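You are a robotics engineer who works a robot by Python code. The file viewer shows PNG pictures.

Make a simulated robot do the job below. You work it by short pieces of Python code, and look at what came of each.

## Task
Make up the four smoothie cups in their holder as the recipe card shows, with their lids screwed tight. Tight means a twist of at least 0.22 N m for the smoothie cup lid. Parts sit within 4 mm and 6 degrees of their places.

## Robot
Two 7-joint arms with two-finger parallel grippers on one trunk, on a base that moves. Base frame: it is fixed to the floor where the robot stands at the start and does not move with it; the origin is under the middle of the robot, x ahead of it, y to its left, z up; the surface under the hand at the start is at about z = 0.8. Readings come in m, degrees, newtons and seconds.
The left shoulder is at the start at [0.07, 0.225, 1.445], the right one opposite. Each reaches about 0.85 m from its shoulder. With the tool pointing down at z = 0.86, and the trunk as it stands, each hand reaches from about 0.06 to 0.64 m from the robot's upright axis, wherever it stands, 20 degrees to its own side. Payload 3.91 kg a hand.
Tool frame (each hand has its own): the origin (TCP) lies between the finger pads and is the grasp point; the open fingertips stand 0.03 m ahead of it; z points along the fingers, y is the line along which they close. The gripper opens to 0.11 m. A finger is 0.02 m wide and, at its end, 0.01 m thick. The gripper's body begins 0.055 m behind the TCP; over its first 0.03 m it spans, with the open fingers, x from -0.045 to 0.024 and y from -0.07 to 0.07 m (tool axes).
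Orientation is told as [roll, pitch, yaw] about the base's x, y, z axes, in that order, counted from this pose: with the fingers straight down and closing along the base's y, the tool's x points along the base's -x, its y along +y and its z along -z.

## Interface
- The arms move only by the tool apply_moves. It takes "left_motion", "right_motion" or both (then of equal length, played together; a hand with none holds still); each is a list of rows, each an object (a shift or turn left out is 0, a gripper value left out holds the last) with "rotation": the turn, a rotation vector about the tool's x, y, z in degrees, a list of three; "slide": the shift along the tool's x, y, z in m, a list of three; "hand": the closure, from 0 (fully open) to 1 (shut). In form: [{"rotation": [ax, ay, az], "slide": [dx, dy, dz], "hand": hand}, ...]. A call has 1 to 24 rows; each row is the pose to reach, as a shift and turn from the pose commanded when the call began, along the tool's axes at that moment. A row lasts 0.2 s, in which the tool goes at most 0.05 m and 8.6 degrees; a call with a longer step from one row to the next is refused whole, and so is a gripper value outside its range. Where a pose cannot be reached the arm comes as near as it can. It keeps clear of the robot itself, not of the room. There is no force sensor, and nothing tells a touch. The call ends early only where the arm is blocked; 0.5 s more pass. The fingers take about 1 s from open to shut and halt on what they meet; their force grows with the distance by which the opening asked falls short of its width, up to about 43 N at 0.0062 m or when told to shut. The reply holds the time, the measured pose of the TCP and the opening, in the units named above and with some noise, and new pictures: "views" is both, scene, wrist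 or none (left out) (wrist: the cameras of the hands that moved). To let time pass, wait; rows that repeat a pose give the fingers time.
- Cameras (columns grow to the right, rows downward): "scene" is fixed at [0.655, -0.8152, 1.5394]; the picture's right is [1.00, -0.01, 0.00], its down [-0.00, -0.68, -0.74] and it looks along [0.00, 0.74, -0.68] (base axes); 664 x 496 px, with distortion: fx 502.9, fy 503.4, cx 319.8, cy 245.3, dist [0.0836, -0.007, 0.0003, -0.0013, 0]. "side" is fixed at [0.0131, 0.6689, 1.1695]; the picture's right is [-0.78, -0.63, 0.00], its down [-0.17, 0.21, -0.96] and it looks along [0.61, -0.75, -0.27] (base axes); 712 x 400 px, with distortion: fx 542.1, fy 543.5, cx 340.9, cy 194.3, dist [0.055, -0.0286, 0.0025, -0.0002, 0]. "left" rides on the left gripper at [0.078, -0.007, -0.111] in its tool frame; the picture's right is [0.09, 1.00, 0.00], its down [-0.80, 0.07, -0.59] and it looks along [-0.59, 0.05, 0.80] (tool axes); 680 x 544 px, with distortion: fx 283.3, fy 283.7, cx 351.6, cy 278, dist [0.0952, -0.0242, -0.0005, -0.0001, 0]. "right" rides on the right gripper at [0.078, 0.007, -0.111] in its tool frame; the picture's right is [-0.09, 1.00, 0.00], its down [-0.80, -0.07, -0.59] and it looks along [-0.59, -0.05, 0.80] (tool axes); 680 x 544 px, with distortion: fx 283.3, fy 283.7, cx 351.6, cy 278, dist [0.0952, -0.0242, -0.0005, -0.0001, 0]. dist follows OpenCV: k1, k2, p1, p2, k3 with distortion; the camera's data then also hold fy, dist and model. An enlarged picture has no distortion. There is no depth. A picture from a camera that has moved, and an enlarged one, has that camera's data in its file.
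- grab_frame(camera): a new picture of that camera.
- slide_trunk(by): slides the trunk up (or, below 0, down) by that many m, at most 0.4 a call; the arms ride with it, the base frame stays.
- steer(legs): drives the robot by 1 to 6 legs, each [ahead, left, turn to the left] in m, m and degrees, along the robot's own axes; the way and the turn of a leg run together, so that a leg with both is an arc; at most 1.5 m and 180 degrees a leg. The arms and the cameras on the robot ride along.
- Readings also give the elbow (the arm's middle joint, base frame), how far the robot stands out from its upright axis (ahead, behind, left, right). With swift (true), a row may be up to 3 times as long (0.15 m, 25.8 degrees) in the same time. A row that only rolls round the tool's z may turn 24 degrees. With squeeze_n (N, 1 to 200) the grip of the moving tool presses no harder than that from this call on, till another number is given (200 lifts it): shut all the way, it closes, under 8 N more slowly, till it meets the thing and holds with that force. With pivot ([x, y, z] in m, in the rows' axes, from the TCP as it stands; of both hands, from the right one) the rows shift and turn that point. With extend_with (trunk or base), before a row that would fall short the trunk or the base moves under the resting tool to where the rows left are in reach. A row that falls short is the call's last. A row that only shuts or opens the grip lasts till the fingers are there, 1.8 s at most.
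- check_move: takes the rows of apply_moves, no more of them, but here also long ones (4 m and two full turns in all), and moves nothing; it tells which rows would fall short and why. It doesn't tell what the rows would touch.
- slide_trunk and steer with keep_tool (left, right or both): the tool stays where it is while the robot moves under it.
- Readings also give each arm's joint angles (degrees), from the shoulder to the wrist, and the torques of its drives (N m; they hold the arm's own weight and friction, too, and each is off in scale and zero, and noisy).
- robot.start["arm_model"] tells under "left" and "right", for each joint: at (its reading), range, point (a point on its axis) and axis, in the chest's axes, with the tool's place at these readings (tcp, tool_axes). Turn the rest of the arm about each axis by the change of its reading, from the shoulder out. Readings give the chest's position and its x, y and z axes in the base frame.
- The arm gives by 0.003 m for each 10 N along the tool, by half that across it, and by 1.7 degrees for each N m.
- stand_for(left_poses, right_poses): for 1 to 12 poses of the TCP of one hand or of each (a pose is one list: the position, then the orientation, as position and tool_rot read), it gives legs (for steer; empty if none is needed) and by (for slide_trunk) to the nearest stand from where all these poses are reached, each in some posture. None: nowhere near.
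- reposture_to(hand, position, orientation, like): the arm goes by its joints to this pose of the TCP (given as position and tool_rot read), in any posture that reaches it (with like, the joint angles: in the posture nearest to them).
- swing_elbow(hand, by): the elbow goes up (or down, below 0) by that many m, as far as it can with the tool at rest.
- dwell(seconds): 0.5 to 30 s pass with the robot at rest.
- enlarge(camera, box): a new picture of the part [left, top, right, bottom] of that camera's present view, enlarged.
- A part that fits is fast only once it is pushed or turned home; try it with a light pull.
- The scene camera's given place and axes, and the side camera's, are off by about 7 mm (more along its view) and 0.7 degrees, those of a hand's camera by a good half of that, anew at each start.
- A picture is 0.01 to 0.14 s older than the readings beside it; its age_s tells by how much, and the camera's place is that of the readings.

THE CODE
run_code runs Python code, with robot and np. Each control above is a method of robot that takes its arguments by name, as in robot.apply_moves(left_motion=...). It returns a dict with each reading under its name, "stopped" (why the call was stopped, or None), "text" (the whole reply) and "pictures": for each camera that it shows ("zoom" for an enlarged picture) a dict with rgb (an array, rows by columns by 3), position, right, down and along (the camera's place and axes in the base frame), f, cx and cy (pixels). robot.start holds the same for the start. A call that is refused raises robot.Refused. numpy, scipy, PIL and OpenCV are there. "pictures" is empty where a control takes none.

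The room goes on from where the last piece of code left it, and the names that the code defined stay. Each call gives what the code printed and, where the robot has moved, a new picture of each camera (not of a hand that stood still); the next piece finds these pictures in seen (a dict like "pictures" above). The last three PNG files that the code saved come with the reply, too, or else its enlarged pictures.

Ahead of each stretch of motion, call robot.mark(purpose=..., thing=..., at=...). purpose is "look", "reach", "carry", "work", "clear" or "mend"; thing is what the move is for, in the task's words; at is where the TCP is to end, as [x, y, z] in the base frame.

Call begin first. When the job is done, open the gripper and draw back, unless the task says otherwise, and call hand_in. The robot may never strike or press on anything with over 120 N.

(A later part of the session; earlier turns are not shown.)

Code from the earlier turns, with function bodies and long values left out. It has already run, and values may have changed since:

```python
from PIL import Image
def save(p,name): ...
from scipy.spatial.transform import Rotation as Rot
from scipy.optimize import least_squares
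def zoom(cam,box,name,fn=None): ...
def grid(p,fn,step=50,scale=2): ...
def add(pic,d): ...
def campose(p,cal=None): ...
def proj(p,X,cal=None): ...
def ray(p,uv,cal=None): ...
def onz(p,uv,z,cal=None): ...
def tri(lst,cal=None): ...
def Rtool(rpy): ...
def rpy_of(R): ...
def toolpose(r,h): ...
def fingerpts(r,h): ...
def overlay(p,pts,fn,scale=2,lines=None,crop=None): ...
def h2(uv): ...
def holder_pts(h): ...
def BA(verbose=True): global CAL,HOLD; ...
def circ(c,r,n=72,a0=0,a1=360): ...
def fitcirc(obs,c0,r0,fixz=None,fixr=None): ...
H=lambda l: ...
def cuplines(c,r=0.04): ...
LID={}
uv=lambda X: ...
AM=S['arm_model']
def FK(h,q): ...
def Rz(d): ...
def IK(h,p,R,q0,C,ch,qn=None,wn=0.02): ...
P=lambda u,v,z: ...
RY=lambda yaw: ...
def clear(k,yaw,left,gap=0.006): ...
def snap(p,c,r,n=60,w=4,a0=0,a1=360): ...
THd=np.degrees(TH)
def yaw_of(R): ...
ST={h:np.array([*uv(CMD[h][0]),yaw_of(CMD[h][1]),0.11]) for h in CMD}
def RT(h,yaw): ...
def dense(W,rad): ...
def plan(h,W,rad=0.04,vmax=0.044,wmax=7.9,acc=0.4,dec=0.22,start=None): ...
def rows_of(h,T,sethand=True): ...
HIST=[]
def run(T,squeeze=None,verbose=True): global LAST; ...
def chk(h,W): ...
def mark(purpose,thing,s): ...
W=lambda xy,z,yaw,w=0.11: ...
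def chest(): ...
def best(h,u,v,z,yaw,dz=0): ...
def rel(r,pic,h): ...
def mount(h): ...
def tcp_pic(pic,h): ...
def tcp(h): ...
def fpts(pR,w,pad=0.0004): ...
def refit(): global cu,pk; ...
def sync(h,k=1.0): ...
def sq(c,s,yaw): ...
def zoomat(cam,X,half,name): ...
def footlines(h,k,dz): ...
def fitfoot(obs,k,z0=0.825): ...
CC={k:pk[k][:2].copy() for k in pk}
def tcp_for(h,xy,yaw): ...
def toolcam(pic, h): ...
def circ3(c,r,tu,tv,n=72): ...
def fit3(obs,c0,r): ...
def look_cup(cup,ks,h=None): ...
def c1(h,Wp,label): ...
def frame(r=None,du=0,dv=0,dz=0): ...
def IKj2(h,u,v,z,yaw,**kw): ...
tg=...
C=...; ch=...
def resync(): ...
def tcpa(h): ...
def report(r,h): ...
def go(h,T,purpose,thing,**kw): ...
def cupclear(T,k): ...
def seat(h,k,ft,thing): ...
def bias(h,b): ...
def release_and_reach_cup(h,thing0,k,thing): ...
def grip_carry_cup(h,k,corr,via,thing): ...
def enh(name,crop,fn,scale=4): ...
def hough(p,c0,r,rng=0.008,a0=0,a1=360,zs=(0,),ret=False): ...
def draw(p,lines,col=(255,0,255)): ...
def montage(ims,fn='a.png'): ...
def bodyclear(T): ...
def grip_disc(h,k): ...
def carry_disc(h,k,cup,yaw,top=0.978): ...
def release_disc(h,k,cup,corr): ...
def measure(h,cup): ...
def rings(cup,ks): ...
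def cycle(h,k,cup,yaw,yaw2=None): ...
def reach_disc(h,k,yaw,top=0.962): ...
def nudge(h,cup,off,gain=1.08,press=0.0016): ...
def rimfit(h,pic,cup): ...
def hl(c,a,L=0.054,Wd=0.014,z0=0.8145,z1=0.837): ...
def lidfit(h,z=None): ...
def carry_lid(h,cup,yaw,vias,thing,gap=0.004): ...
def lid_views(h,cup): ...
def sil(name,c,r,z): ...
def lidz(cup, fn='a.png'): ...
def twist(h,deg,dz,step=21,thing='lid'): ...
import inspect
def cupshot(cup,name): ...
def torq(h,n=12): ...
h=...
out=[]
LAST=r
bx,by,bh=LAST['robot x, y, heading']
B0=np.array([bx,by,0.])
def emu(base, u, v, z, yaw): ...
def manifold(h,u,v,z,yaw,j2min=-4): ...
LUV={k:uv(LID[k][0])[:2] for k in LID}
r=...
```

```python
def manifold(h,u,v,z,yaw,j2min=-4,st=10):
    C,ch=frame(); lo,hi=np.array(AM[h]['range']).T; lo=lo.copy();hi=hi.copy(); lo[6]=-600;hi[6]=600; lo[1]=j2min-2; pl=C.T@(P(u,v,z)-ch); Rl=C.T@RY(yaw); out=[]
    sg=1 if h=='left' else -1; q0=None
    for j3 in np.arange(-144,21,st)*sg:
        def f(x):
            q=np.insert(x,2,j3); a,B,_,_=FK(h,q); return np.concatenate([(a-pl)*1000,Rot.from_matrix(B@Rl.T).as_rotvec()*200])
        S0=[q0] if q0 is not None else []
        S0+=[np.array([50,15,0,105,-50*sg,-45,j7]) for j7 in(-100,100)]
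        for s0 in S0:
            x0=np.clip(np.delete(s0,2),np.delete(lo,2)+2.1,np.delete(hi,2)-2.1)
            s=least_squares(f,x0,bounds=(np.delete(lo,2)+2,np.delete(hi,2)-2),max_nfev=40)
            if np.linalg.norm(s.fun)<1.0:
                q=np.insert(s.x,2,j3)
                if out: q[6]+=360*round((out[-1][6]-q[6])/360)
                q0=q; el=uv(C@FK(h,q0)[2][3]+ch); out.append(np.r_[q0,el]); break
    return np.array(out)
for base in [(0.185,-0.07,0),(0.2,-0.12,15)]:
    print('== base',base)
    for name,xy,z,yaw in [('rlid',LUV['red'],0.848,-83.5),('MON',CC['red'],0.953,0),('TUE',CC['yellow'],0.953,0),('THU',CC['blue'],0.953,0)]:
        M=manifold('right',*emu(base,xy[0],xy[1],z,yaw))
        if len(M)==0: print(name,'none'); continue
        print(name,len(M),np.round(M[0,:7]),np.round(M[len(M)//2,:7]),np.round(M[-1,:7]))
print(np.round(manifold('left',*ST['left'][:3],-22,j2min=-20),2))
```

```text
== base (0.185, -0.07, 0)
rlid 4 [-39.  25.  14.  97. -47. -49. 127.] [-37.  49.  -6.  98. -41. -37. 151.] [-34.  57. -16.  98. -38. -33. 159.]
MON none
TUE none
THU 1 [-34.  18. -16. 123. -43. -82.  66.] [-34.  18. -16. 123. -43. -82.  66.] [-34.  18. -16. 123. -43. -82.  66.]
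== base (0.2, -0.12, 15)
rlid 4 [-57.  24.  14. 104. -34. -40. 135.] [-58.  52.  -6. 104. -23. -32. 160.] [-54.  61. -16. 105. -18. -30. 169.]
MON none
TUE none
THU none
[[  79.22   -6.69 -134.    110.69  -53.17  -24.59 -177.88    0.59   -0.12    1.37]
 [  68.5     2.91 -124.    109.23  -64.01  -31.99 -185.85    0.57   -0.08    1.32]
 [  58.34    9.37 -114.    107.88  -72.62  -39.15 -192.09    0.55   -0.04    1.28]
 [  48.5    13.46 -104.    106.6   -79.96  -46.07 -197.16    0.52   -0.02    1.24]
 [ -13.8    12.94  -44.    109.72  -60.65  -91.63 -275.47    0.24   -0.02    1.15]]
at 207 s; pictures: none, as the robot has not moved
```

```python
for h in('left','right'):
    print(h,{k:np.round(np.array(v),3).tolist() for k,v in AM[h].items()})
    C,ch=frame(); a,B,_,_=FK(h,LAST[h+'_joint angles']); print(C@a+ch,LAST[h+'_position'])
h='right'; tg=emu((0.185,-0.07,0),*LUV['red'],0.848,-83.5); print(tg)
C,ch=frame(); lo,hi=np.array(AM[h]['range']).T; lo=lo.copy();hi=hi.copy(); lo[6]=-600;hi[6]=600; pl=C.T@(P(*tg[:3])-ch); Rl=C.T@RY(tg[3])
for j3 in(140,100,60,30):
    def f(x):
        q=np.insert(x,2,j3); a,B,_,_=FK(h,q); return np.concatenate([(a-pl)*1000,Rot.from_matrix(B@Rl.T).as_rotvec()*200])
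    for j7 in(-100,100):
        s=least_squares(f,[50,15,105,50,-45,j7],bounds=(np.delete(lo,2)+2,np.delete(hi,2)-2),max_nfev=200); print(j3,np.round(s.x),np.round(s.fun,1),s.nfev)
```

```text
Traceback (most recent call last):
  File "code92", line 2, in <module>
    print(h,{k:np.round(np.array(v),3).tolist() for k,v in AM[h].items()})
               ~~~~~~~~^^^^^^^^^^^^^^^
numpy._core._exceptions._UFuncOutputCastingError: Cannot cast ufunc 'multiply' output from dtype('float64') to dtype('bool') with casting rule 'same_kind'
at 207 s; pictures: none, as the robot has not moved
```

```python
for h in('left','right'):
    print(h,AM[h])
    C,ch=frame(); a,B,_,_=FK(h,LAST[h+'_joint angles']); print(C@a+ch,LAST[h+'_position'])
h='right'; tg=emu((0.185,-0.07,0),*LUV['red'],0.848,-83.5); print(tg)
C,ch=frame(); lo,hi=np.array(AM[h]['range']).T; lo=lo.copy();hi=hi.copy(); lo[6]=-600;hi[6]=600; pl=C.T@(P(*tg[:3])-ch); Rl=C.T@RY(tg[3])
for j3 in(140,100,60,30):
    def f(x):
        q=np.insert(x,2,j3); a,B,_,_=FK(h,q); return np.concatenate([(a-pl)*1000,Rot.from_matrix(B@Rl.T).as_rotvec()*200])
    for j7 in(-100,100):
        s=least_squares(f,[50,15,105,50,-45,j7],bounds=(np.delete(lo,2)+2,np.delete(hi,2)-2),max_nfev=200); print(j3,np.round(s.x),np.round(s.fun,1),s.nfev)
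```

```text
left {'at': [86.55, 47.06, -99.12, 117.74, -80.94, -8.64, 160.3], 'range': [[-66.0, 170.0], [-23.0, 147.0], [-147.0, 147.0], [2.0, 144.0], [-84.0, 84.0], [-115.0, 115.0], [-172.0, 172.0]], 'point': [[0.0489, 0.1376, 0.0013], [0.0489, 0.2076, 0.0022], [0.1101, 0.2735, 0.0002], [0.2673, 0.4139, -0.0085], [0.3761, 0.1544, -0.0581], [0.3679, 0.1523, -0.1326], [0.3697, 0.1535, -0.1875]], 'axis': [[0.0002, -0.9999, -0.0121], [0.0456, -0.012, 0.9989], [-0.6804, -0.7325, 0.0222], [-0.1609, 0.1197, -0.9797], [-0.935, -0.3364, 0.1124], [-0.3375, 0.9413, 0.0096], [-0.0327, -0.022, 0.9992]], 'slides': [False, False, False, False, False, False, False], 'tcp': [0.3741, 0.1564, -0.3224], 'tool_axes': [[-0.9995, 0.0002, -0.0327], [-0.0006, 0.9998, 0.0219], [0.0327, 0.022, -0.9992]]}
[ 0.4955 -0.1292  0.95  ] [0.4955, -0.1304, 0.9519]
right {'at': [-3.23, -4.8, -9.74, 106.78, -21.21, -104.48, 30.07], 'range': [[-66.0, 170.0], [-23.0, 147.0], [-147.0, 147.0], [2.0, 144.0], [-84.0, 84.0], [-115.0, 115.0], [-172.0, 172.0]], 'point': [[0.049, -0.1724, -0.0024], [0.049, -0.2424, -0.0033], [0.0452, -0.2338, -0.0928], [0.0562, -0.2103, -0.3021], [0.3334, -0.1693, -0.2463], [0.3957, -0.1333, -0.2252], [0.3973, -0.1324, -0.2801]], 'axis': [[0.0002, -0.9999, -0.0121], [-0.9991, -0.0007, 0.0417], [-0.0416, 0.0957, -0.9945], [0.1657, -0.981, -0.1013], [0.2446, 0.1404, -0.9594], [0.5002, -0.8659, 0.0008], [0.0291, 0.0159, -0.9994]], 'slides': [False, False, False, False, False, False, False], 'tcp': [0.4012, -0.1302, -0.4151], 'tool_axes': [[-0.9996, 0.0013, -0.0291], [0.0008, 0.9999, 0.016], [0.0291, 0.0159, -0.9994]]}
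[ 0.5491 -0.562   0.9883] [0.5484, -0.5618, 0.9896]
[np.float64(0.4211637982475896), np.float64(-0.6755542522263349), 0.848, np.float64(-83.68636456939224)]
140 [ 63. -10.  98.  38. -33. -92.] [-0.  0.  0. -0. -0.  0.] 9
140 [ 63. -10.  98.  38. -33. 268.] [-0.  0.  0. -0.  0. -0.] 8
100 [ 35. -21.  89.  63. -52. -70.] [  2.5 -15.   -1.8  22.4   6.3   0.7] 11
100 [ 35. -21.  89.  63. -52. 290.] [  2.5 -15.   -1.8  22.4   6.3   0.7] 11
60 [  6. -21.  88.  63. -72. -38.] [  5.8 -16.2   1.7  23.   18.7   1. ] 14
60 [  6. -21.  88.  63. -72. -38.] [  5.8 -16.2   1.7  23.   18.7   1. ] 15
30 [-34.   3.  98. -42. -61.  98.] [-0.  0.  0. -0.  0.  0.] 17
30 [-34.   3.  98. -42. -61.  98.] [-0.  0. -0.  0.  0.  0.] 18
at 207 s; pictures: none, as the robot has not moved
```

```python
def manifold(h,u,v,z,yaw,j2min=-4,st=10,j3hi=41):
    C,ch=frame(); lo,hi=np.array(AM[h]['range']).T; lo=lo.copy();hi=hi.copy(); lo[6]=-600;hi[6]=600; lo[1]=j2min-2; pl=C.T@(P(u,v,z)-ch); Rl=C.T@RY(yaw); out=[]; q0=None
    for j3 in np.arange(-144,j3hi,st):
        def f(x):
            q=np.insert(x,2,j3); a,B,_,_=FK(h,q); return np.concatenate([(a-pl)*1000,Rot.from_matrix(B@Rl.T).as_rotvec()*200])
        S0=([q0] if q0 is not None else [])+[np.array([50,15,0,105,-50,-45,0.])]
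        for s0 in S0:
            x0=np.clip(np.delete(s0,2),np.delete(lo,2)+2.1,np.delete(hi,2)-2.1)
            s=least_squares(f,x0,bounds=(np.delete(lo,2)+2,np.delete(hi,2)-2),max_nfev=40)
            if np.linalg.norm(s.fun)<1.0:
                q=np.insert(s.x,2,j3)
                if out: q[6]+=360*round((out[-1][6]-q[6])/360)
                q0=q; el=uv(C@FK(h,q0)[2][3]+ch); out.append(np.r_[q0,el]); break
    return np.array(out)
for base in [(0.185,-0.07,0),(0.2,-0.12,15)]:
    print('== base',base)
    for name,xy,z,yaw in [('ylid',LUV['yellow'],0.848,79.6),('blid',LUV['blue'],0.848,-86),('rlid',LUV['red'],0.848,96.5),('MON',CC['red'],0.953,0),('TUE',CC['yellow'],0.953,0),('THU',CC['blue'],0.953,0)]:
        M=manifold('right',*emu(base,xy[0],xy[1],z,yaw),j2min=-8)
        if len(M)==0: print(name,'none'); continue
        print(name,len(M)); print(np.round(M[::2 if len(M)<12 else 3,:7]).astype(int))
```

```text
== base (0.185, -0.07, 0)
ylid 19
[[  62   71 -144   71   -9   10   24]
 [  43   76 -114   71  -19    8   14]
 [  20   76  -84   70  -25    6    6]
 [  -1   74  -54   69  -32    2   -2]
 [ -18   67  -24   67  -42   -5  -14]
 [ -24   51    6   64  -54  -20  -34]
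 [ -18   31   36   62  -59  -46  -61]]
blid 13
[[  66   22 -144   33  -27   29 -143]
 [  58   20 -114   18  -47   20 -172]
 [  42   22  -24   18  -47  -43 -233]
 [  30   15    6   34  -24  -63 -265]
 [  39    1   36   28   38  -55 -337]]
rlid 19
[[  64   66 -144  100  -12  -20   17]
 [  42   73 -114  100  -19  -22    8]
 [  17   74  -84  100  -24  -24    2]
 [  -8   71  -54   99  -28  -26   -5]
 [ -30   62  -24   98  -35  -31  -16]
 [ -39   36    6   97  -46  -43  -42]
 [ -30   -7   36   99  -34  -66 -100]]
MON 6
[[  62   -5 -114   95  -71  -30  190]
 [   7    2  -84   93   82  -97  362]
 [  -4    9  -64  103    1  -92  423]]
TUE 6
[[  80    2 -134  113  -51  -26  196]
 [  61   17 -114  111  -68  -38  183]
 [  42   22  -94  109  -81  -49  173]]
THU 11
[[  84   22 -144  123  -40  -33 -182]
 [  67   38 -124  122  -54  -40 -194]
 [  50   45 -104  121  -63  -46 -202]
 [  32   47  -84  120  -70  -51 -209]
 [  15   45  -64  119  -77  -58 -216]
 [ -29   17  -14  120  -68  -82 -272]]
== base (0.2, -0.12, 15)
ylid 19
[[  45   80 -144   80    9    3   34]
 [  21   83 -114   80    4    4   28]
 [  -5   83  -84   80    0    4   24]
 [ -31   82  -54   80   -4    4   20]
 [ -53   77  -24   80  -12    3   12]
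 [ -60   59    6   78  -31   -4   -9]
 [ -47   31   36   73  -53  -26  -42]]
blid 19
[[  72   44 -144   61  -22   14 -136]
 [  59   51 -114   58  -37    6 -155]
 [  44   52  -84   55  -48   -4 -170]
 [  30   49  -54   52  -55  -17 -184]
 [  18   42  -24   50  -58  -34 -201]
 [  11   29    6   52  -54  -54 -224]
 [  14    2   36   61   20  -72 -314]]
rlid 19
[[  50   71 -144  105    3  -27   22]
 [  26   76 -114  105   -2  -27   15]
 [  -1   77  -84  105   -5  -27    9]
 [ -27   75  -54  105   -9  -27    4]
 [ -49   66  -24  105  -15  -29   -7]
 [ -59   36    6  104  -29  -36  -34]
 [ -47   -8   36  103  -38  -53  -81]]
MON 6
[[  64   -2 -114   96  -70  -29 -156]
 [   1    7  -74  100   50  -93 -321]
 [  -6    7  -54  102  -27  -92 -264]]
TUE 6
[[  79    3 -134  115  -52  -29 -148]
 [  59   18 -114  113  -69  -41 -162]
 [  40   24  -94  111  -82  -52 -171]]
THU 13
[[  79   23 -144  126  -41  -40 -165]
 [  53   44 -114  125  -58  -50 -184]
 [  26   50  -84  124  -66  -57 -197]
 [  -2   46  -54  123  -71  -65 -212]
 [ -35   32  -24  126  -44  -77 -264]]
at 207 s; pictures: none, as the robot has not moved
```

```python
print(robot.start['stands out'], [r['stands out'] for r in HIST[::12]])
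pl=dict(robot.grab_frame(camera='left')['pictures']['left'],cam='left'); pr=dict(robot.grab_frame(camera='right')['pictures']['right'],cam='right')
Image.fromarray(np.hstack([pl['rgb'],pr['rgb']])).save('a.png')
z=zoom('scene',[0,330,220,496],'b')
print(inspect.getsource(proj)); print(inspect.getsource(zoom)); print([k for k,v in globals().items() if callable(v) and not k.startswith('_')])
```

```text
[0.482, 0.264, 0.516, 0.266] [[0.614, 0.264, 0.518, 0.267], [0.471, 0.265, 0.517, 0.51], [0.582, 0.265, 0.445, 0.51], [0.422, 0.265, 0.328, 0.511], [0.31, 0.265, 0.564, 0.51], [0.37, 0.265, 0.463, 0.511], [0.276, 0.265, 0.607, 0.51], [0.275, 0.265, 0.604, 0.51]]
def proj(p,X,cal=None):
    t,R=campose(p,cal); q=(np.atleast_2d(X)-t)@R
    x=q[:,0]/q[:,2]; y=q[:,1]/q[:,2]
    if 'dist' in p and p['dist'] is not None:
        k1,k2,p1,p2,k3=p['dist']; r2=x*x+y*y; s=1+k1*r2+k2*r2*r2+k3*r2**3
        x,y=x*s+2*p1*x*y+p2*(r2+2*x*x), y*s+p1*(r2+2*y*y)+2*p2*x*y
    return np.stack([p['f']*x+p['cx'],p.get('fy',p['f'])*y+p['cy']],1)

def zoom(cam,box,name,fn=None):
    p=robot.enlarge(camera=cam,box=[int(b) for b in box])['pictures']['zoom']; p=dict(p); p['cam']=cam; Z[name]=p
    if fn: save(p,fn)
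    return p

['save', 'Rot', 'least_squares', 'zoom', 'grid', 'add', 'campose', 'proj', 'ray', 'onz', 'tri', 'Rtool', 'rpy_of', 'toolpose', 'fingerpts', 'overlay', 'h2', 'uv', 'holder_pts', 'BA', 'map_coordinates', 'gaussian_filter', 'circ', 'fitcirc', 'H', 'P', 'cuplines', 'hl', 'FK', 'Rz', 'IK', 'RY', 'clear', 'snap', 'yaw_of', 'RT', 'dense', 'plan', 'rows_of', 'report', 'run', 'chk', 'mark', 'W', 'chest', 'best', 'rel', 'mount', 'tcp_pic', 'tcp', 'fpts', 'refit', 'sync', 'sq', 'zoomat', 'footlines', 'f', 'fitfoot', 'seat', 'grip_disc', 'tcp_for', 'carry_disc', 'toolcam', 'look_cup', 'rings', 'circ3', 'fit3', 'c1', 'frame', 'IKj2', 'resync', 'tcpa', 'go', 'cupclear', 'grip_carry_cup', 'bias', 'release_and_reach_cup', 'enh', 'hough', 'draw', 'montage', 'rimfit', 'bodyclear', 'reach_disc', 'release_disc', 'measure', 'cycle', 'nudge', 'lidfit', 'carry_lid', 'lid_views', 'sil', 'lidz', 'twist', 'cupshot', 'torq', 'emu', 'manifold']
at 207 s; pictures: a.png
```

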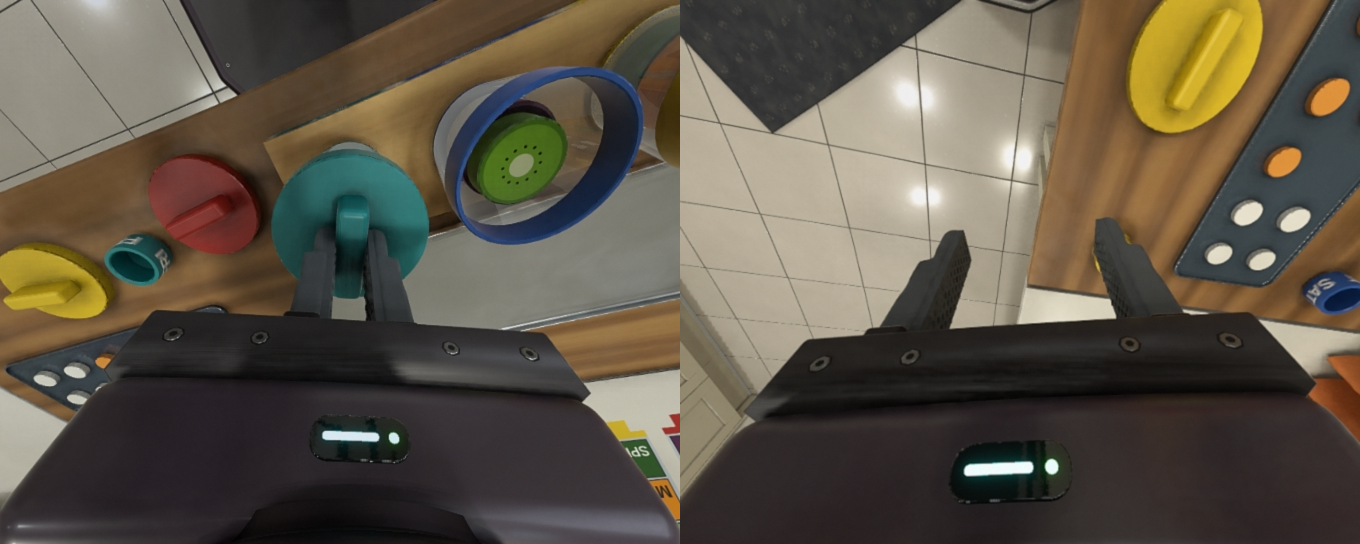

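```python
zl=zoom('left',[150,0,330,144],'bl'); zr=zoom('right',[270,0,410,112],'br')
montage([np.asarray(zl['rgb']),np.asarray(zr['rgb'])],'a.png')
b=uv(B0)
for z in(0.05,0.1,0.15,0.2,0.25,0.3):
    print(z,'L',[np.round(uv(onz(pl,px,z))[:2]-b[:2],3).tolist() for px in[(183,0),(218,70),(237,93),(433,0)]],'R',[np.round(uv(onz(pr,px,z))[:2]-b[:2],3).tolist() for px in[(300,1),(350,12),(376,1)]])
```

```text
0.05 L [[-0.105, -0.32], [0.035, -0.322], [0.095, -0.302], [0.095, 0.267]] R [[-0.059, -0.255], [0.071, -0.252], [0.133, -0.221]]
0.1 L [[-0.093, -0.302], [0.039, -0.304], [0.097, -0.285], [0.096, 0.255]] R [[-0.052, -0.259], [0.072, -0.256], [0.131, -0.227]]
0.15 L [[-0.082, -0.284], [0.044, -0.286], [0.099, -0.269], [0.098, 0.244]] R [[-0.045, -0.263], [0.073, -0.26], [0.129, -0.232]]
0.2 L [[-0.07, -0.267], [0.049, -0.268], [0.1, -0.252], [0.1, 0.233]] R [[-0.037, -0.267], [0.074, -0.264], [0.127, -0.238]]
0.25 L [[-0.059, -0.249], [0.054, -0.251], [0.102, -0.235], [0.102, 0.222]] R [[-0.03, -0.27], [0.075, -0.268], [0.125, -0.243]]
0.3 L [[-0.047, -0.231], [0.058, -0.233], [0.104, -0.218], [0.104, 0.211]] R [[-0.023, -0.274], [0.076, -0.272], [0.123, -0.248]]
at 207 s; pictures: a.png
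```

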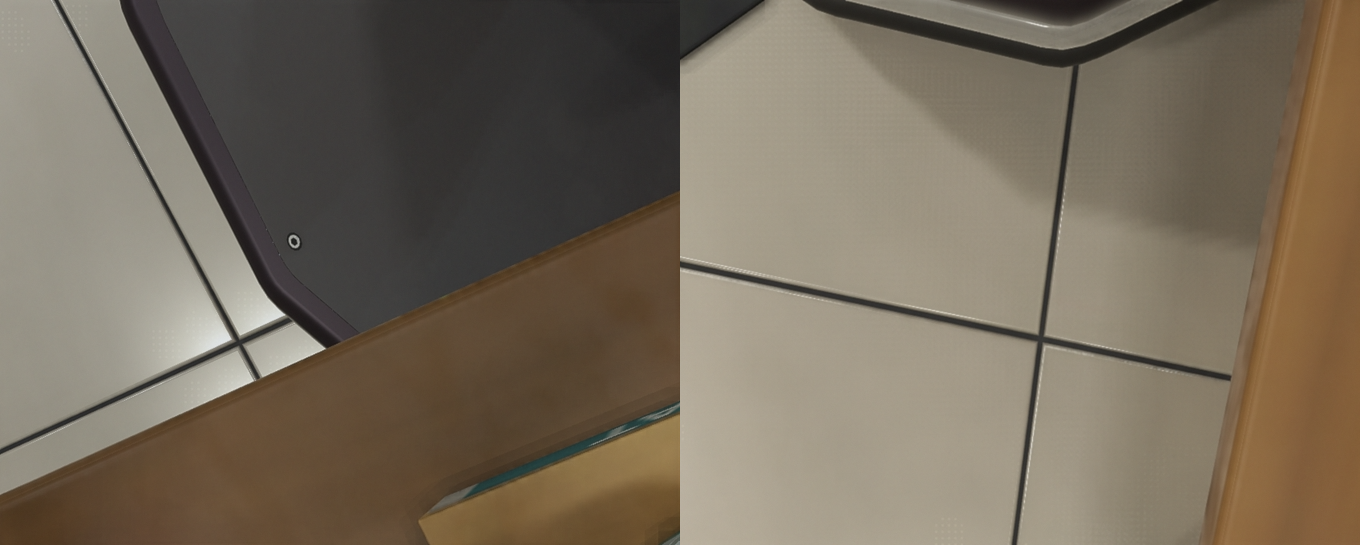

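```python
BASE=(0.18,-0.08,15)
ps=dict(robot.grab_frame(camera='side')['pictures']['side'],cam='side')
for px in[(553,390),(575,215),(590,20),(665,20)]:
    t,d=ray(ps,px); tu,du_=uv(t),uv(d); print(px,[np.round(tu+du_*(vv-tu[1])/du_[1],3).tolist() for vv in(-0.23,-0.39)])
MM={}
for name,xy,z,yaw in [('ylid',LUV['yellow'],0.96,79.6),('blid',LUV['blue'],0.848,94),('rlid',LUV['red'],0.97,96.5),('MON',CC['red'],0.953,0),('TUE',CC['yellow'],0.953,0),('THU',CC['blue'],0.953,0)]:
    M=manifold('right',*emu(BASE,xy[0],xy[1],z,yaw),j2min=-15); MM[name]=M
    print(name,len(M)); print(np.round(M[::1 if len(M)<12 else 3,:7]).astype(int))
q0=np.array(LAST['right_joint angles']); C,ch=frame()
for name in('rlid','ylid'):
    for k in(3,6):
        q1=MM[name][k,:7].copy(); q1[6]=(q1[6]+180)%360-180; print(name,np.round(q1))
        for f_ in np.linspace(0,1,7):
            a,B,pts,_=FK('right',q0+(q1-q0)*f_); print('   ',np.round(uv(C@a+ch),3),'tilt',round(np.degrees(np.arccos(-(C@B)[2,2]))),'elbow',np.round(uv(C@pts[3]+ch),2))
```

```text
(553, 390) [[0.165, -0.23, 0.627], [0.149, -0.39, 0.524]]
(575, 215) [[0.161, -0.23, 0.923], [0.144, -0.39, 0.876]]
(590, 20) [[0.172, -0.23, 1.197], [0.157, -0.39, 1.202]]
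(665, 20) [[0.084, -0.23, 1.195], [0.052, -0.39, 1.2]]
ylid 9
[[  71  113 -134   91  -28    7    4]
 [  51  107 -124   92  -18    9   12]
 [  35  105 -114   93  -12   10   17]
 [  21  104 -104   93   -7   11   21]
 [   7  103  -94   93   -3   11   24]
 [  -6  103  -84   93    1   11   27]
 [ -20  104  -74   93    5   11   30]
 [ -34  105  -64   93   10   10   34]
 [ -51  108  -54   92   17    9   39]]
blid 19
[[  68   44 -144   51  -20   21   41]
 [  57   48 -114   47  -37   14   21]
 [  45   49  -84   42  -49    2    3]
 [  34   46  -54   38  -55  -13  -14]
 [  25   41  -24   37  -57  -31  -31]
 [  17   32    6   41  -51  -52  -52]
 [  16   11   36   53    1  -72 -117]]
rlid 11
[[  83  120 -144  124  -33  -25   -4]
 [  64  111 -134  124  -23  -22    2]
 [  51  107 -124  124  -18  -22    6]
 [  38  105 -114  125  -15  -21    8]
 [  26  104 -104  125  -12  -21    9]
 [  14  103  -94  125  -10  -21   11]
 [   2  103  -84  125   -8  -20   13]
 [  -9  104  -74  125   -6  -20   14]
 [ -22  105  -64  125   -3  -20   16]
 [ -34  107  -54  125    0  -20   18]
 [ -48  111  -44  125    5  -20   22]]
MON 7
[[  84   -8 -134  105  -49  -17 -145]
 [  74    1 -124  104  -60  -24 -153]
 [  64    7 -114  102  -68  -32 -160]
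 [  55   11 -104  101  -76  -39 -165]
 [  45   13  -94  100  -82  -46 -170]
 [ -11    9  -44  106  -40  -92 -260]
 [ -10   -1  -34  100  -82  -96 -230]]
TUE 8
[[  87    4 -144  120  -40  -28 -151]
 [  77   15 -134  119  -51  -33 -159]
 [  68   23 -124  118  -59  -37 -165]
 [  59   29 -114  117  -65  -42 -170]
 [  50   32 -104  116  -71  -46 -175]
 [  41   34  -94  116  -76  -50 -179]
 [  32   34  -84  115  -80  -55 -183]
 [ -21   12  -24  115  -82  -88 -236]]
THU 14
[[  78   40 -144  127  -37  -41 -184]
 [  53   56 -114  127  -49  -48 -199]
 [  26   60  -84  126  -56  -52 -209]
 [  -1   57  -54  126  -61  -58 -219]
 [ -27   43  -24  125  -65  -66 -238]]
rlid [  38.  105. -114.  125.  -15.  -21.    8.]
    [ 0.311 -0.721  0.988] tilt 1 elbow [ 0.05 -0.61  1.3 ]
    [ 0.47  -0.589  0.977] tilt 18 elbow [ 0.12 -0.67  1.26]
    [ 0.518 -0.482  0.989] tilt 26 elbow [ 0.21 -0.73  1.25]
    [ 0.495 -0.454  0.978] tilt 24 elbow [ 0.28 -0.78  1.29]
    [ 0.451 -0.514  0.955] tilt 16 elbow [ 0.31 -0.81  1.36]
    [ 0.399 -0.621  0.951] tilt 7 elbow [ 0.3  -0.82  1.43]
    [ 0.327 -0.71   0.97 ] tilt 1 elbow [ 0.25 -0.82  1.49]
rlid [  2. 103. -84. 125.  -8. -20.  13.]
    [ 0.311 -0.721  0.988] tilt 1 elbow [ 0.05 -0.61  1.3 ]
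    [ 0.44  -0.625  0.972] tilt 14 elbow [ 0.1  -0.67  1.27]
    [ 0.488 -0.535  0.973] tilt 21 elbow [ 0.17 -0.73  1.27]
    [ 0.475 -0.494  0.964] tilt 22 elbow [ 0.23 -0.78  1.3 ]
    [ 0.432 -0.519  0.948] tilt 18 elbow [ 0.28 -0.81  1.35]
    [ 0.382 -0.602  0.944] tilt 10 elbow [ 0.3  -0.82  1.42]
    [ 0.327 -0.71   0.97 ] tilt 1 elbow [ 0.29 -0.82  1.5 ]
ylid [  21.  104. -104.   93.   -7.   11.   21.]
    [ 0.311 -0.721  0.988] tilt 1 elbow [ 0.05 -0.61  1.3 ]
    [ 0.444 -0.607  0.952] tilt 19 elbow [ 0.11 -0.67  1.26]
    [ 0.488 -0.522  0.934] tilt 27 elbow [ 0.19 -0.73  1.26]
    [ 0.473 -0.518  0.904] tilt 27 elbow [ 0.25 -0.77  1.29]
    [ 0.437 -0.606  0.878] tilt 20 elbow [ 0.29 -0.81  1.35]
    [ 0.386 -0.757  0.892] tilt 10 elbow [ 0.3  -0.82  1.42]
    [ 0.298 -0.906  0.96 ] tilt 1 elbow [ 0.27 -0.82  1.5 ]
ylid [-20. 104. -74.  93.   5.  11.  30.]
    [ 0.311 -0.721  0.988] tilt 1 elbow [ 0.05 -0.61  1.3 ]
    [ 0.407 -0.647  0.948] tilt 13 elbow [ 0.09 -0.67  1.29]
    [ 0.44  -0.587  0.918] tilt 21 elbow [ 0.15 -0.73  1.29]
    [ 0.423 -0.578  0.887] tilt 22 elbow [ 0.2  -0.78  1.32]
    [ 0.383 -0.637  0.867] tilt 18 elbow [ 0.25 -0.81  1.36]
    [ 0.34  -0.758  0.883] tilt 10 elbow [ 0.29 -0.82  1.43]
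    [ 0.298 -0.906  0.96 ] tilt 1 elbow [ 0.32 -0.82  1.5 ]
at 207 s; pictures: none, as the robot has not moved
```

```python
for h in('right','left'):
    prev=None
    for r in [robot.start]+HIST:
        q=np.array(r[h+'_joint angles'])
        if prev is None or np.abs(q-prev).max()>12:
            bx,by,bh=r['robot x, y, heading']; a=np.radians(bh); d=np.array(r[h+'_position'])-[bx,by,0]
            print(h,r['time_s'],np.round([d[0]*np.cos(a)+d[1]*np.sin(a),-d[0]*np.sin(a)+d[1]*np.cos(a),d[2]],2),round(r[h+'_tool_rot'][2]-bh),np.round(q).astype(int)); prev=q
```

```text
right 0.0 [ 0.43 -0.11  1.02] 0 [  -3   -5  -10  107  -21 -104   30]
right 6.9 [ 0.54 -0.16  0.91] -88 [ 17  -5  -6  66  16 -82  80]
right 13.1 [ 0.23 -0.04  0.93] -89 [-20  21 -52 114  32 -83 113]
right 18.4 [ 0.38 -0.08  0.85] -30 [ -8   4 -25  85  -1 -75  56]
right 22.3 [ 0.24 -0.04  0.94] -45 [-20  23 -48 117  14 -86  83]
right 34.7 [ 0.11 -0.41  0.99] -75 [-62  14  47 122 -75 -41 125]
left 0.0 [0.4  0.18 1.11] 0 [ 87  47 -99 118 -81  -9 160]
left 41.0 [0.52 0.12 0.91] -90 [  74   13 -122   61  -52    1   54]
left 47.0 [0.2  0.33 0.93] -90 [  64   81 -129  123  -30  -34   24]
left 53.3 [0.53 0.32 0.91] -90 [  68   39 -109   63  -53   -2   27]
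left 59.7 [0.21 0.22 0.93] -90 [  55   60 -118  123  -42  -44   48]
left 65.8 [0.52 0.22 0.91] -90 [  67   29 -106   64  -56   -7   36]
left 71.7 [0.21 0.01 0.93] -90 [  56   10 -115  105  -69  -41   96]
left 77.2 [ 0.42 -0.04  0.85] -80 [  56   -6 -110   49  -56  -17   66]
left 81.1 [0.21 0.02 0.95] -80 [  61    8 -118  108  -69  -38  110]
left 84.6 [0.42 0.1  0.85] -90 [  64   16 -120   73  -47  -15   59]
left 88.6 [0.21 0.01 0.94] -85 [  61    7 -118  107  -68  -37  105]
left 98.8 [0.43 0.02 0.84] -85 [  61    2 -118   59  -51  -12   65]
left 103.0 [0.21 0.01 0.92] -85 [  59    7 -120  103  -64  -38  101]
left 106.8 [0.34 0.16 0.85] -50 [  59   32 -118   90  -44  -27   94]
left 110.9 [0.21 0.22 0.94] -50 [  62   59 -125  126  -43  -44   93]
left 115.4 [0.33 0.   0.85] -50 [  54    7 -112   74  -55  -28  106]
left 120.4 [0.21 0.22 0.95] -50 [  60   60 -122  127  -44  -45   92]
left 129.5 [0.31 0.25 0.85] -22 [  54   51 -114   97  -38  -28  106]
left 134.5 [0.21 0.12 0.94] -34 [  56   34 -115  120  -63  -46  136]
left 139.4 [0.42 0.17 0.84] -40 [  60   29 -112   76  -47  -18   96]
left 144.3 [0.2  0.12 0.92] -45 [  55   34 -118  116  -56  -47  120]
left 148.6 [0.32 0.37 0.85] -20 [  57   63 -119   92  -31  -16   94]
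left 153.0 [0.21 0.22 0.92] -35 [  56   58 -122  122  -39  -44  103]
left 157.2 [0.38 0.36 0.85] -25 [  61   56 -117   85  -37  -13   93]
left 162.0 [0.21 0.32 0.95] -35 [  60   83 -122  125  -33  -34   80]
left 165.8 [0.39 0.27 0.85] -35 [  59   45 -114   84  -42  -17   92]
left 170.9 [0.21 0.33 0.95] -35 [  57   83 -119  125  -33  -34   79]
left 181.2 [0.43 0.36 0.85] -30 [  59   50 -110   72  -42   -8   84]
left 185.6 [0.21 0.32 0.92] -30 [  55   79 -121  120  -30  -34   84]
left 191.7 [0.53 0.43 0.85] -90 [  61   33 -116   35  -44   16   15]
left 197.2 [0.21 0.01 0.96] -22 [  60    9 -113  110  -75  -38  171]
left 201.0 [0.21 0.01 0.95] 138 [  77   -4 -132  110  -56  -26  -20]
left 202.3 [0.21 0.01 0.95] 73 [  77   -5 -132  110  -56  -26  -84]
left 203.0 [0.21 0.01 0.95] 51 [  78   -6 -133  110  -55  -25 -106]
left 203.7 [0.21 0.01 0.95] 29 [  76   -4 -131  110  -56  -27 -129]
left 204.6 [0.21 0.01 0.95] 7 [  80   -8 -135  111  -52  -24 -148]
left 205.4 [0.21 0.01 0.95] -20 [  87  -16 -141  112  -43  -19 -169]
at 207 s; pictures: none, as the robot has not moved
```

```python
h='left'; s=ST[h].copy()
pk=uv(B0)[:2]+[0.12,0.40]
s1=s.copy(); s1[4]=0.04
T=plan(h,[W(s,1.0,s[3]+2,0.04),W((0.37,-0.12),1.02,-330,0.06),W(pk,1.02,-255,0.07)],rad=[0.02,0.08],start=s1)
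T=np.vstack([s1,T]); print(len(T)); print(np.round(T[:7],3))
c1(h,T[:24],'park')
```

```text
22
[[   0.417   -0.298    0.95  -386.       0.04 ]
 [   0.417   -0.298    0.96  -385.613    0.04 ]
 [   0.417   -0.298    0.986 -384.438    0.04 ]
 [   0.411   -0.277    1.002 -377.578    0.042]
 [   0.404   -0.251    1.005 -369.808    0.045]
 [   0.398   -0.226    1.008 -362.038    0.048]
 [   0.391   -0.2      1.011 -354.268    0.051]]
park : left hand would fall short: row 14, 15, 16, 17 (row 14: joint 3, 4, 7 at its end (1 is at the shoulder); short by 0.024 m and 8.0 degrees; another posture of the arm reaches the last pose; with extend_with the robot looks for a place from which the rows are in reach)
at 207 s; pictures: scene, side
```

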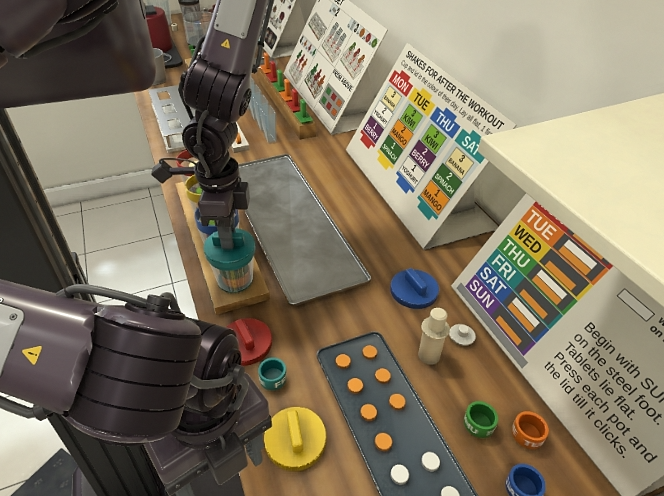

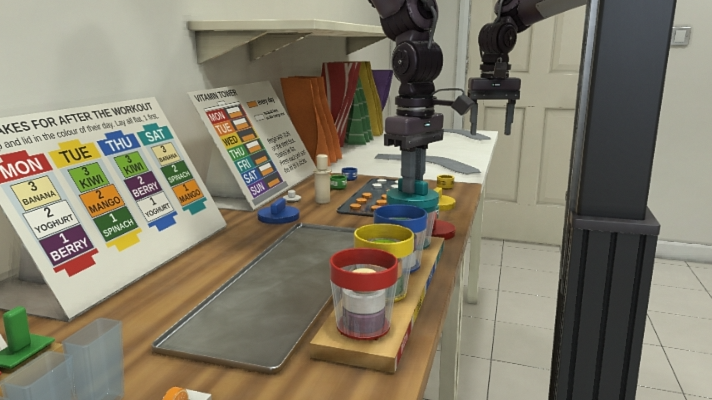

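```python
pk=uv(B0)[:2]+[0.13,0.42]
T=plan(h,[W(s,0.997,s[3]+2,0.04),W((0.43,-0.03),1.0,-305,0.06),W(pk,1.0,-255,0.07)],rad=[0.018,0.1],start=s1)
T=np.vstack([s1,T]); print(len(T)); print(np.round(T[:7],3))
A3=cupshot('teal','c3')
go(h,T,'clear','teal lid')
A4=cupshot('teal','c4')
montage([np.asarray(A3[0]['rgb']),np.asarray(A4[0]['rgb'])],'b.png'); lidz('teal')
```

```text
22
[[   0.417   -0.298    0.95  -386.       0.04 ]
 [   0.417   -0.298    0.96  -385.59     0.04 ]
 [   0.417   -0.297    0.986 -384.298    0.04 ]
 [   0.418   -0.275    0.997 -377.212    0.042]
 [   0.419   -0.249    0.998 -369.462    0.044]
 [   0.42    -0.222    0.998 -361.712    0.046]
 [   0.422   -0.196    0.998 -353.962    0.048]]
left hand would fall short: row 15, 16 (row 15: joint 3, 7 at its end (1 is at the shoulder); short by 0.014 m and 4.0 degrees; another posture of the arm reaches the last pose; with extend_with the robot looks for a place from which the rows are in reach)
Traceback (most recent call last):
  File "code100", line 5, in <module>
    go(h,T,'clear','teal lid')
    ~~^^^^^^^^^^^^^^^^^^^^^^^^
  File "code42", line 9, in go
    if 'every row' not in r['text']: print(r['text']); raise RuntimeError('check failed')
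                                                       ^^^^^^^^^^^^^^^^^^^^^^^^^^^^^^^^^^
RuntimeError: check failed
at 207 s; pictures: scene, side, 704_zoom.png, 705_zoom.png
```

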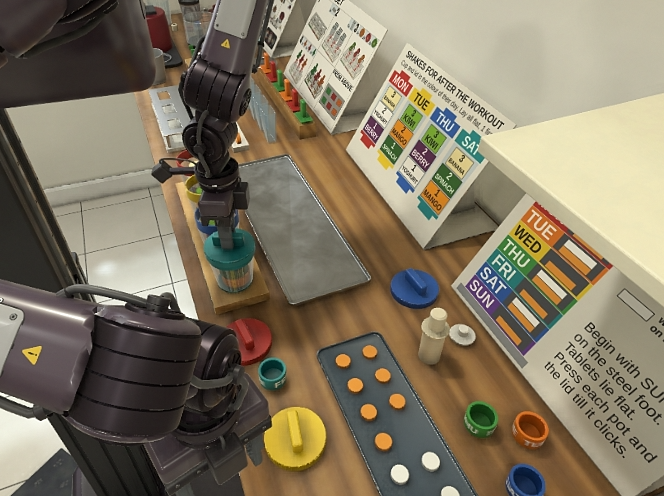

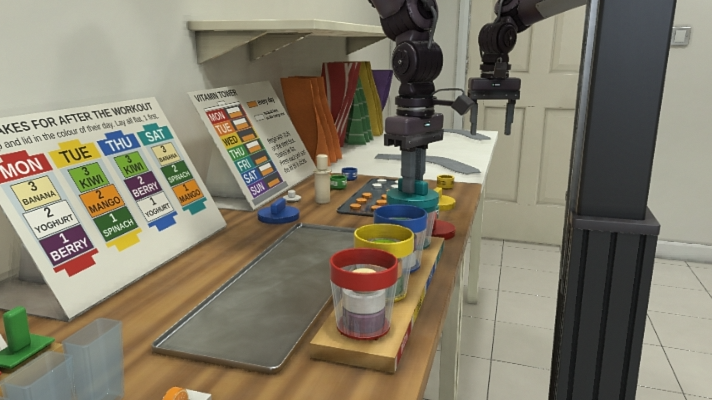

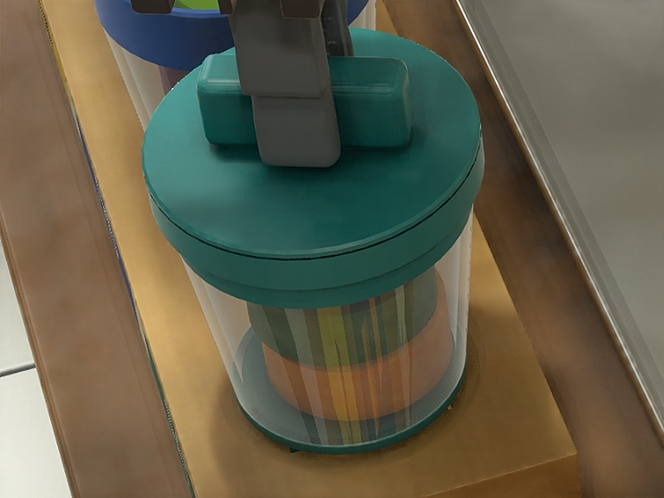

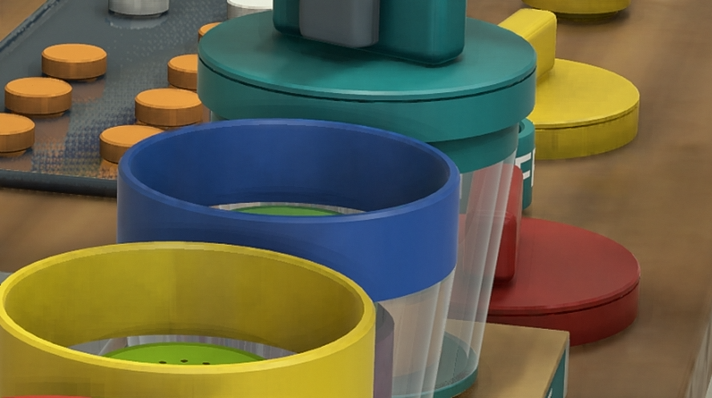

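```python
for via,yv,ye in[((0.44,-0.06),-295,-235),((0.46,-0.06),-290,-230),((0.47,-0.03),-280,-225),((0.48,-0.08),-285,-215)]:
    T=plan(h,[W(s,0.997,s[3]+4,0.04),W(via,1.0,yv,0.06),W(pk,1.0,ye,0.07)],rad=[0.018,0.1],start=s1,wmax=8.4)
    T=np.vstack([s1,T]); r=robot.check_move(left_motion=rows_of(h,T if len(T)<=24 else T[np.round(np.linspace(0,len(T)-1,24)).astype(int)])); print(len(T),r['text'][:200])
    if 'every row' in r['text']: break
print(np.round(T,3))
```

```text
23 every row is in reach
[[   0.417   -0.298    0.95  -386.       0.04 ]
 [   0.417   -0.298    0.96  -385.162    0.04 ]
 [   0.417   -0.297    0.987 -382.649    0.04 ]
 [   0.419   -0.278    0.997 -374.764    0.042]
 [   0.421   -0.255    0.998 -366.442    0.044]
 [   0.423   -0.233    0.998 -358.12     0.045]
 [   0.425   -0.21     0.998 -349.798    0.047]
 [   0.428   -0.187    0.998 -341.476    0.049]
 [   0.43    -0.164    0.999 -333.154    0.051]
 [   0.432   -0.142    0.999 -324.831    0.053]
 [   0.434   -0.119    0.999 -316.509    0.055]
 [   0.436   -0.096    1.    -308.187    0.057]
 [   0.434   -0.073    1.    -299.865    0.059]
 [   0.429   -0.05     1.    -291.543    0.06 ]
 [   0.419   -0.027    1.    -283.221    0.062]
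 [   0.406   -0.004    1.    -274.899    0.063]
 [   0.392    0.02     1.    -266.577    0.065]
 [   0.378    0.043    1.    -258.255    0.066]
 [   0.364    0.066    1.    -250.159    0.067]
 [   0.353    0.084    1.    -243.65     0.069]
 [   0.345    0.097    1.    -238.955    0.069]
 [   0.34     0.105    1.    -236.074    0.07 ]
 [   0.338    0.108    1.    -235.       0.07 ]]
at 207 s; pictures: scene, side
```

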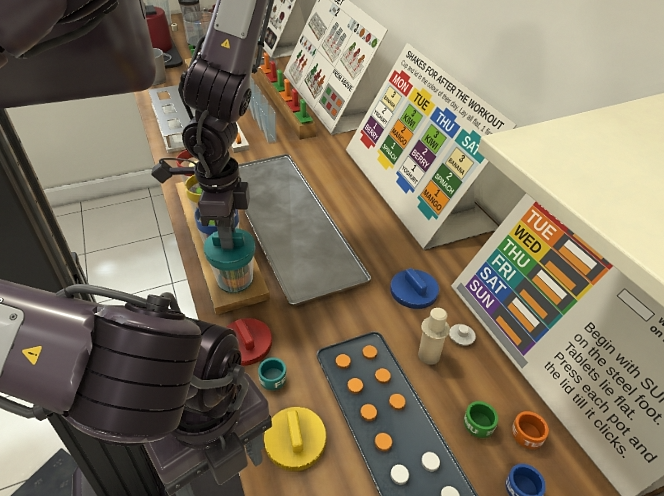

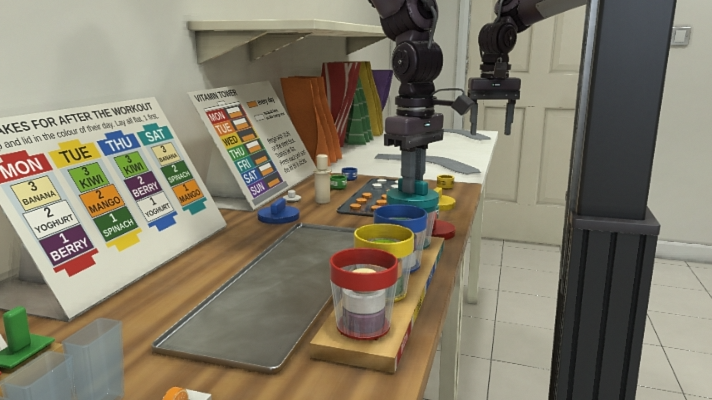

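```python
go(h,T,'clear','teal lid')
A4=cupshot('teal','c4')
montage([np.asarray(A3[0]['rgb']),np.asarray(A4[0]['rgb'])],'b.png'); lidz('teal'); print(LAST['trunk travel left (down, up)'],LAST['stands out'])
```

```text
left t 213.5 uvz [0.3299 0.1054 1.0001] err mm [-8.6 -3.   0.1] rot err [0.1 0.1 1.2] w 0.0692 q [57.7, 117.3, -124.1, 131.2, -27.4, -23.5, -148.6] tau [-2.26, 6.65, 2.77, 2.89, 0.13, -0.16, -0.02] 
lid seam z (side, scene) [np.float64(0.9145), np.float64(0.9147)]
[-0.941, -0.001] [0.268, 0.265, 0.587, 0.511]
at 213 s; pictures: scene, left, side, b.png, a.png
```

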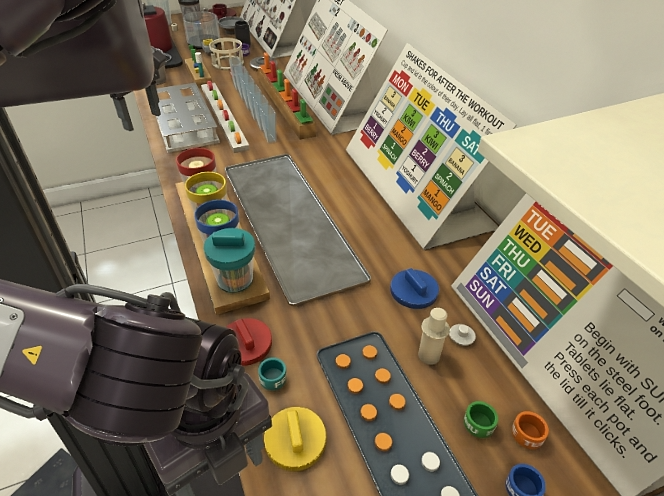

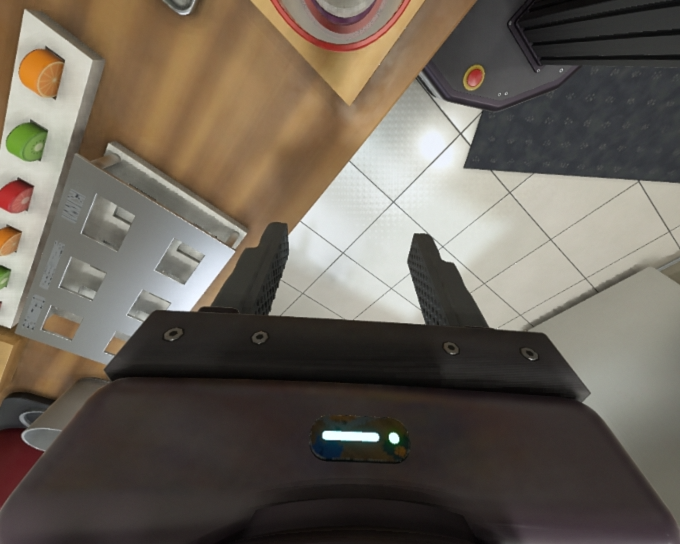

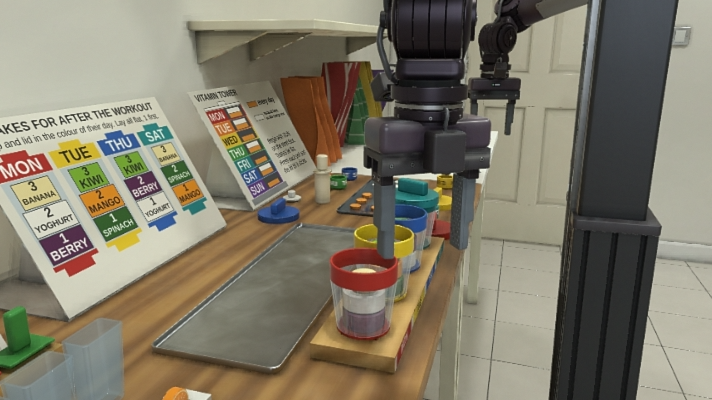

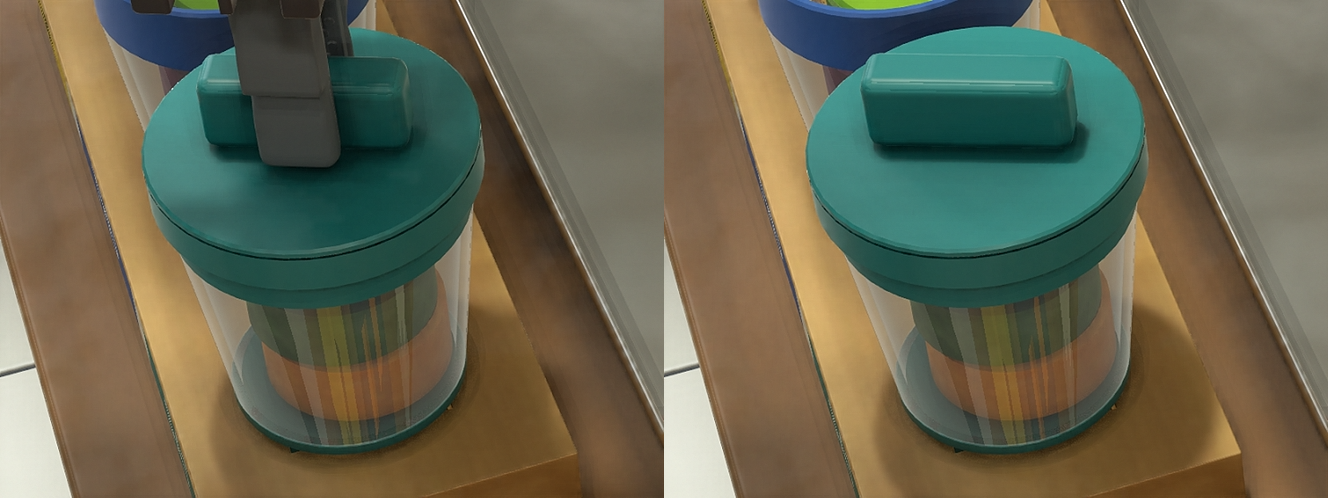

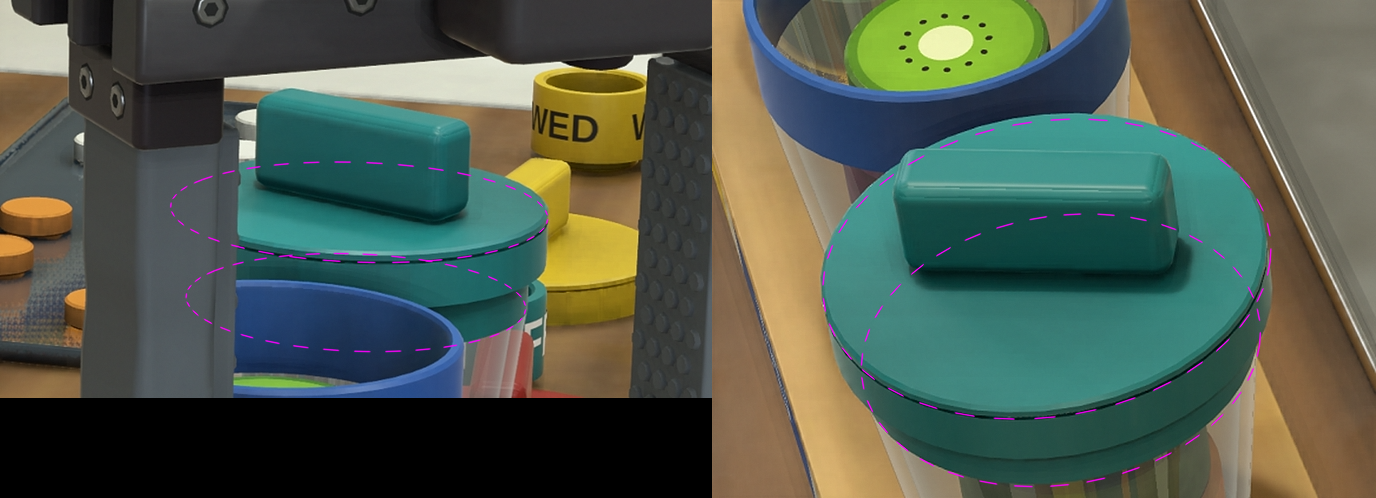

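```python
pl=dict(robot.grab_frame(camera='left')['pictures']['left'],cam='left')
for z in(0,0.4,0.8):
    print(z,[np.round(uv(onz(pl,px,z))[:2],2).tolist() for px in[(530,326),(655,267),(679,287),(679,500)]])
psn=dict(robot.grab_frame(camera='scene')['pictures']['scene'],cam='scene')
print([np.round(uv(onz(psn,px,0))[:2],2).tolist() for px in[(50,205),(150,195)]])
zoom('left',[480,200,680,360],'x','a.png');
```

```text
0 [[-1.09, 0.27], [-1.13, -0.28], [-1.34, -0.3], [-4.26, 0.57]]
0.4 [[-0.56, 0.19], [-0.59, -0.16], [-0.72, -0.18], [-2.59, 0.38]]
0.8 [[-0.03, 0.11], [-0.04, -0.05], [-0.1, -0.05], [-0.92, 0.19]]
[[-0.17, 1.32], [0.28, 1.23]]
at 213 s; pictures: a.png
```

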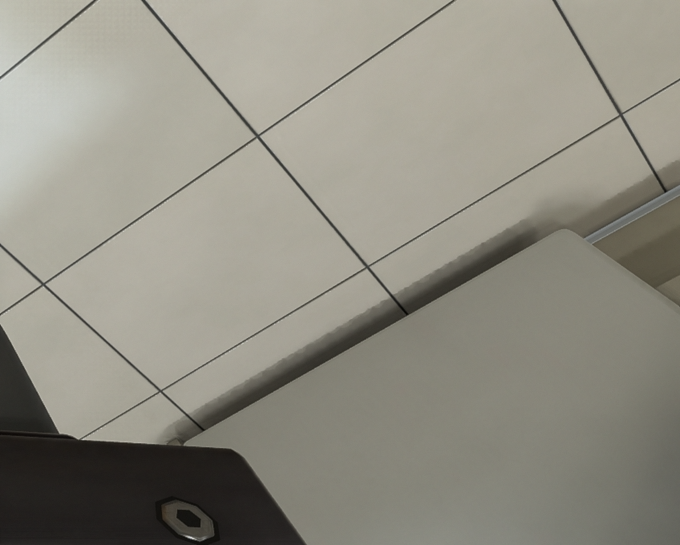

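```python
import linecache
h='right'
tg=emu(BASE,*LUV['red'],0.975,96.5); print(tg)
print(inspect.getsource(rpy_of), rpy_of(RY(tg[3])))
mark('reach','red lid',W(LUV['red'],0.975,0))
try:
    r=robot.reposture_to(hand='right',position=[float(x) for x in P(*tg[:3])],orientation=[0.0,0.0,float(THd+tg[3])],like=[26,104,-104,125,-12,-21,9])
    LAST=r; HIST.append(r); print(r['text']); ST[h][3]=tg[3]; resync(); print(ST)
except robot.Refused as e: print('refused',e)
```

```text
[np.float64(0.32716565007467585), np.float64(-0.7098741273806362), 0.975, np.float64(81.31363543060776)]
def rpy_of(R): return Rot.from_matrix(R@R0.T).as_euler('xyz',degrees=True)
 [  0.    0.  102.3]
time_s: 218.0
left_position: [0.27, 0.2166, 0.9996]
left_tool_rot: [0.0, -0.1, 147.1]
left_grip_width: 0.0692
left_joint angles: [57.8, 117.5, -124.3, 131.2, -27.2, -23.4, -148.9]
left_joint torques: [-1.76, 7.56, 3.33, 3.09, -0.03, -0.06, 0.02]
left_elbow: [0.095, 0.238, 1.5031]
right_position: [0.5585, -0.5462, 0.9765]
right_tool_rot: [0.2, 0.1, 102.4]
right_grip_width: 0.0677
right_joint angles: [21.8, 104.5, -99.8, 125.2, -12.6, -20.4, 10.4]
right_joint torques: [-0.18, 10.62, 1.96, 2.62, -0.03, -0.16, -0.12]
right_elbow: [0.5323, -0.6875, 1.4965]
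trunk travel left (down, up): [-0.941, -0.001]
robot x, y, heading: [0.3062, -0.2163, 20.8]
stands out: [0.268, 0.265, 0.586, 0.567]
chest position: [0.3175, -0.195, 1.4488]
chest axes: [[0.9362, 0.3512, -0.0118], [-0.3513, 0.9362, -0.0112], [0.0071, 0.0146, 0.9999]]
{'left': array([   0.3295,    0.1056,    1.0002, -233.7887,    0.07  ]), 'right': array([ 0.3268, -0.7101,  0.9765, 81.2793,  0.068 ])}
at 218 s; pictures: scene, right, side
```

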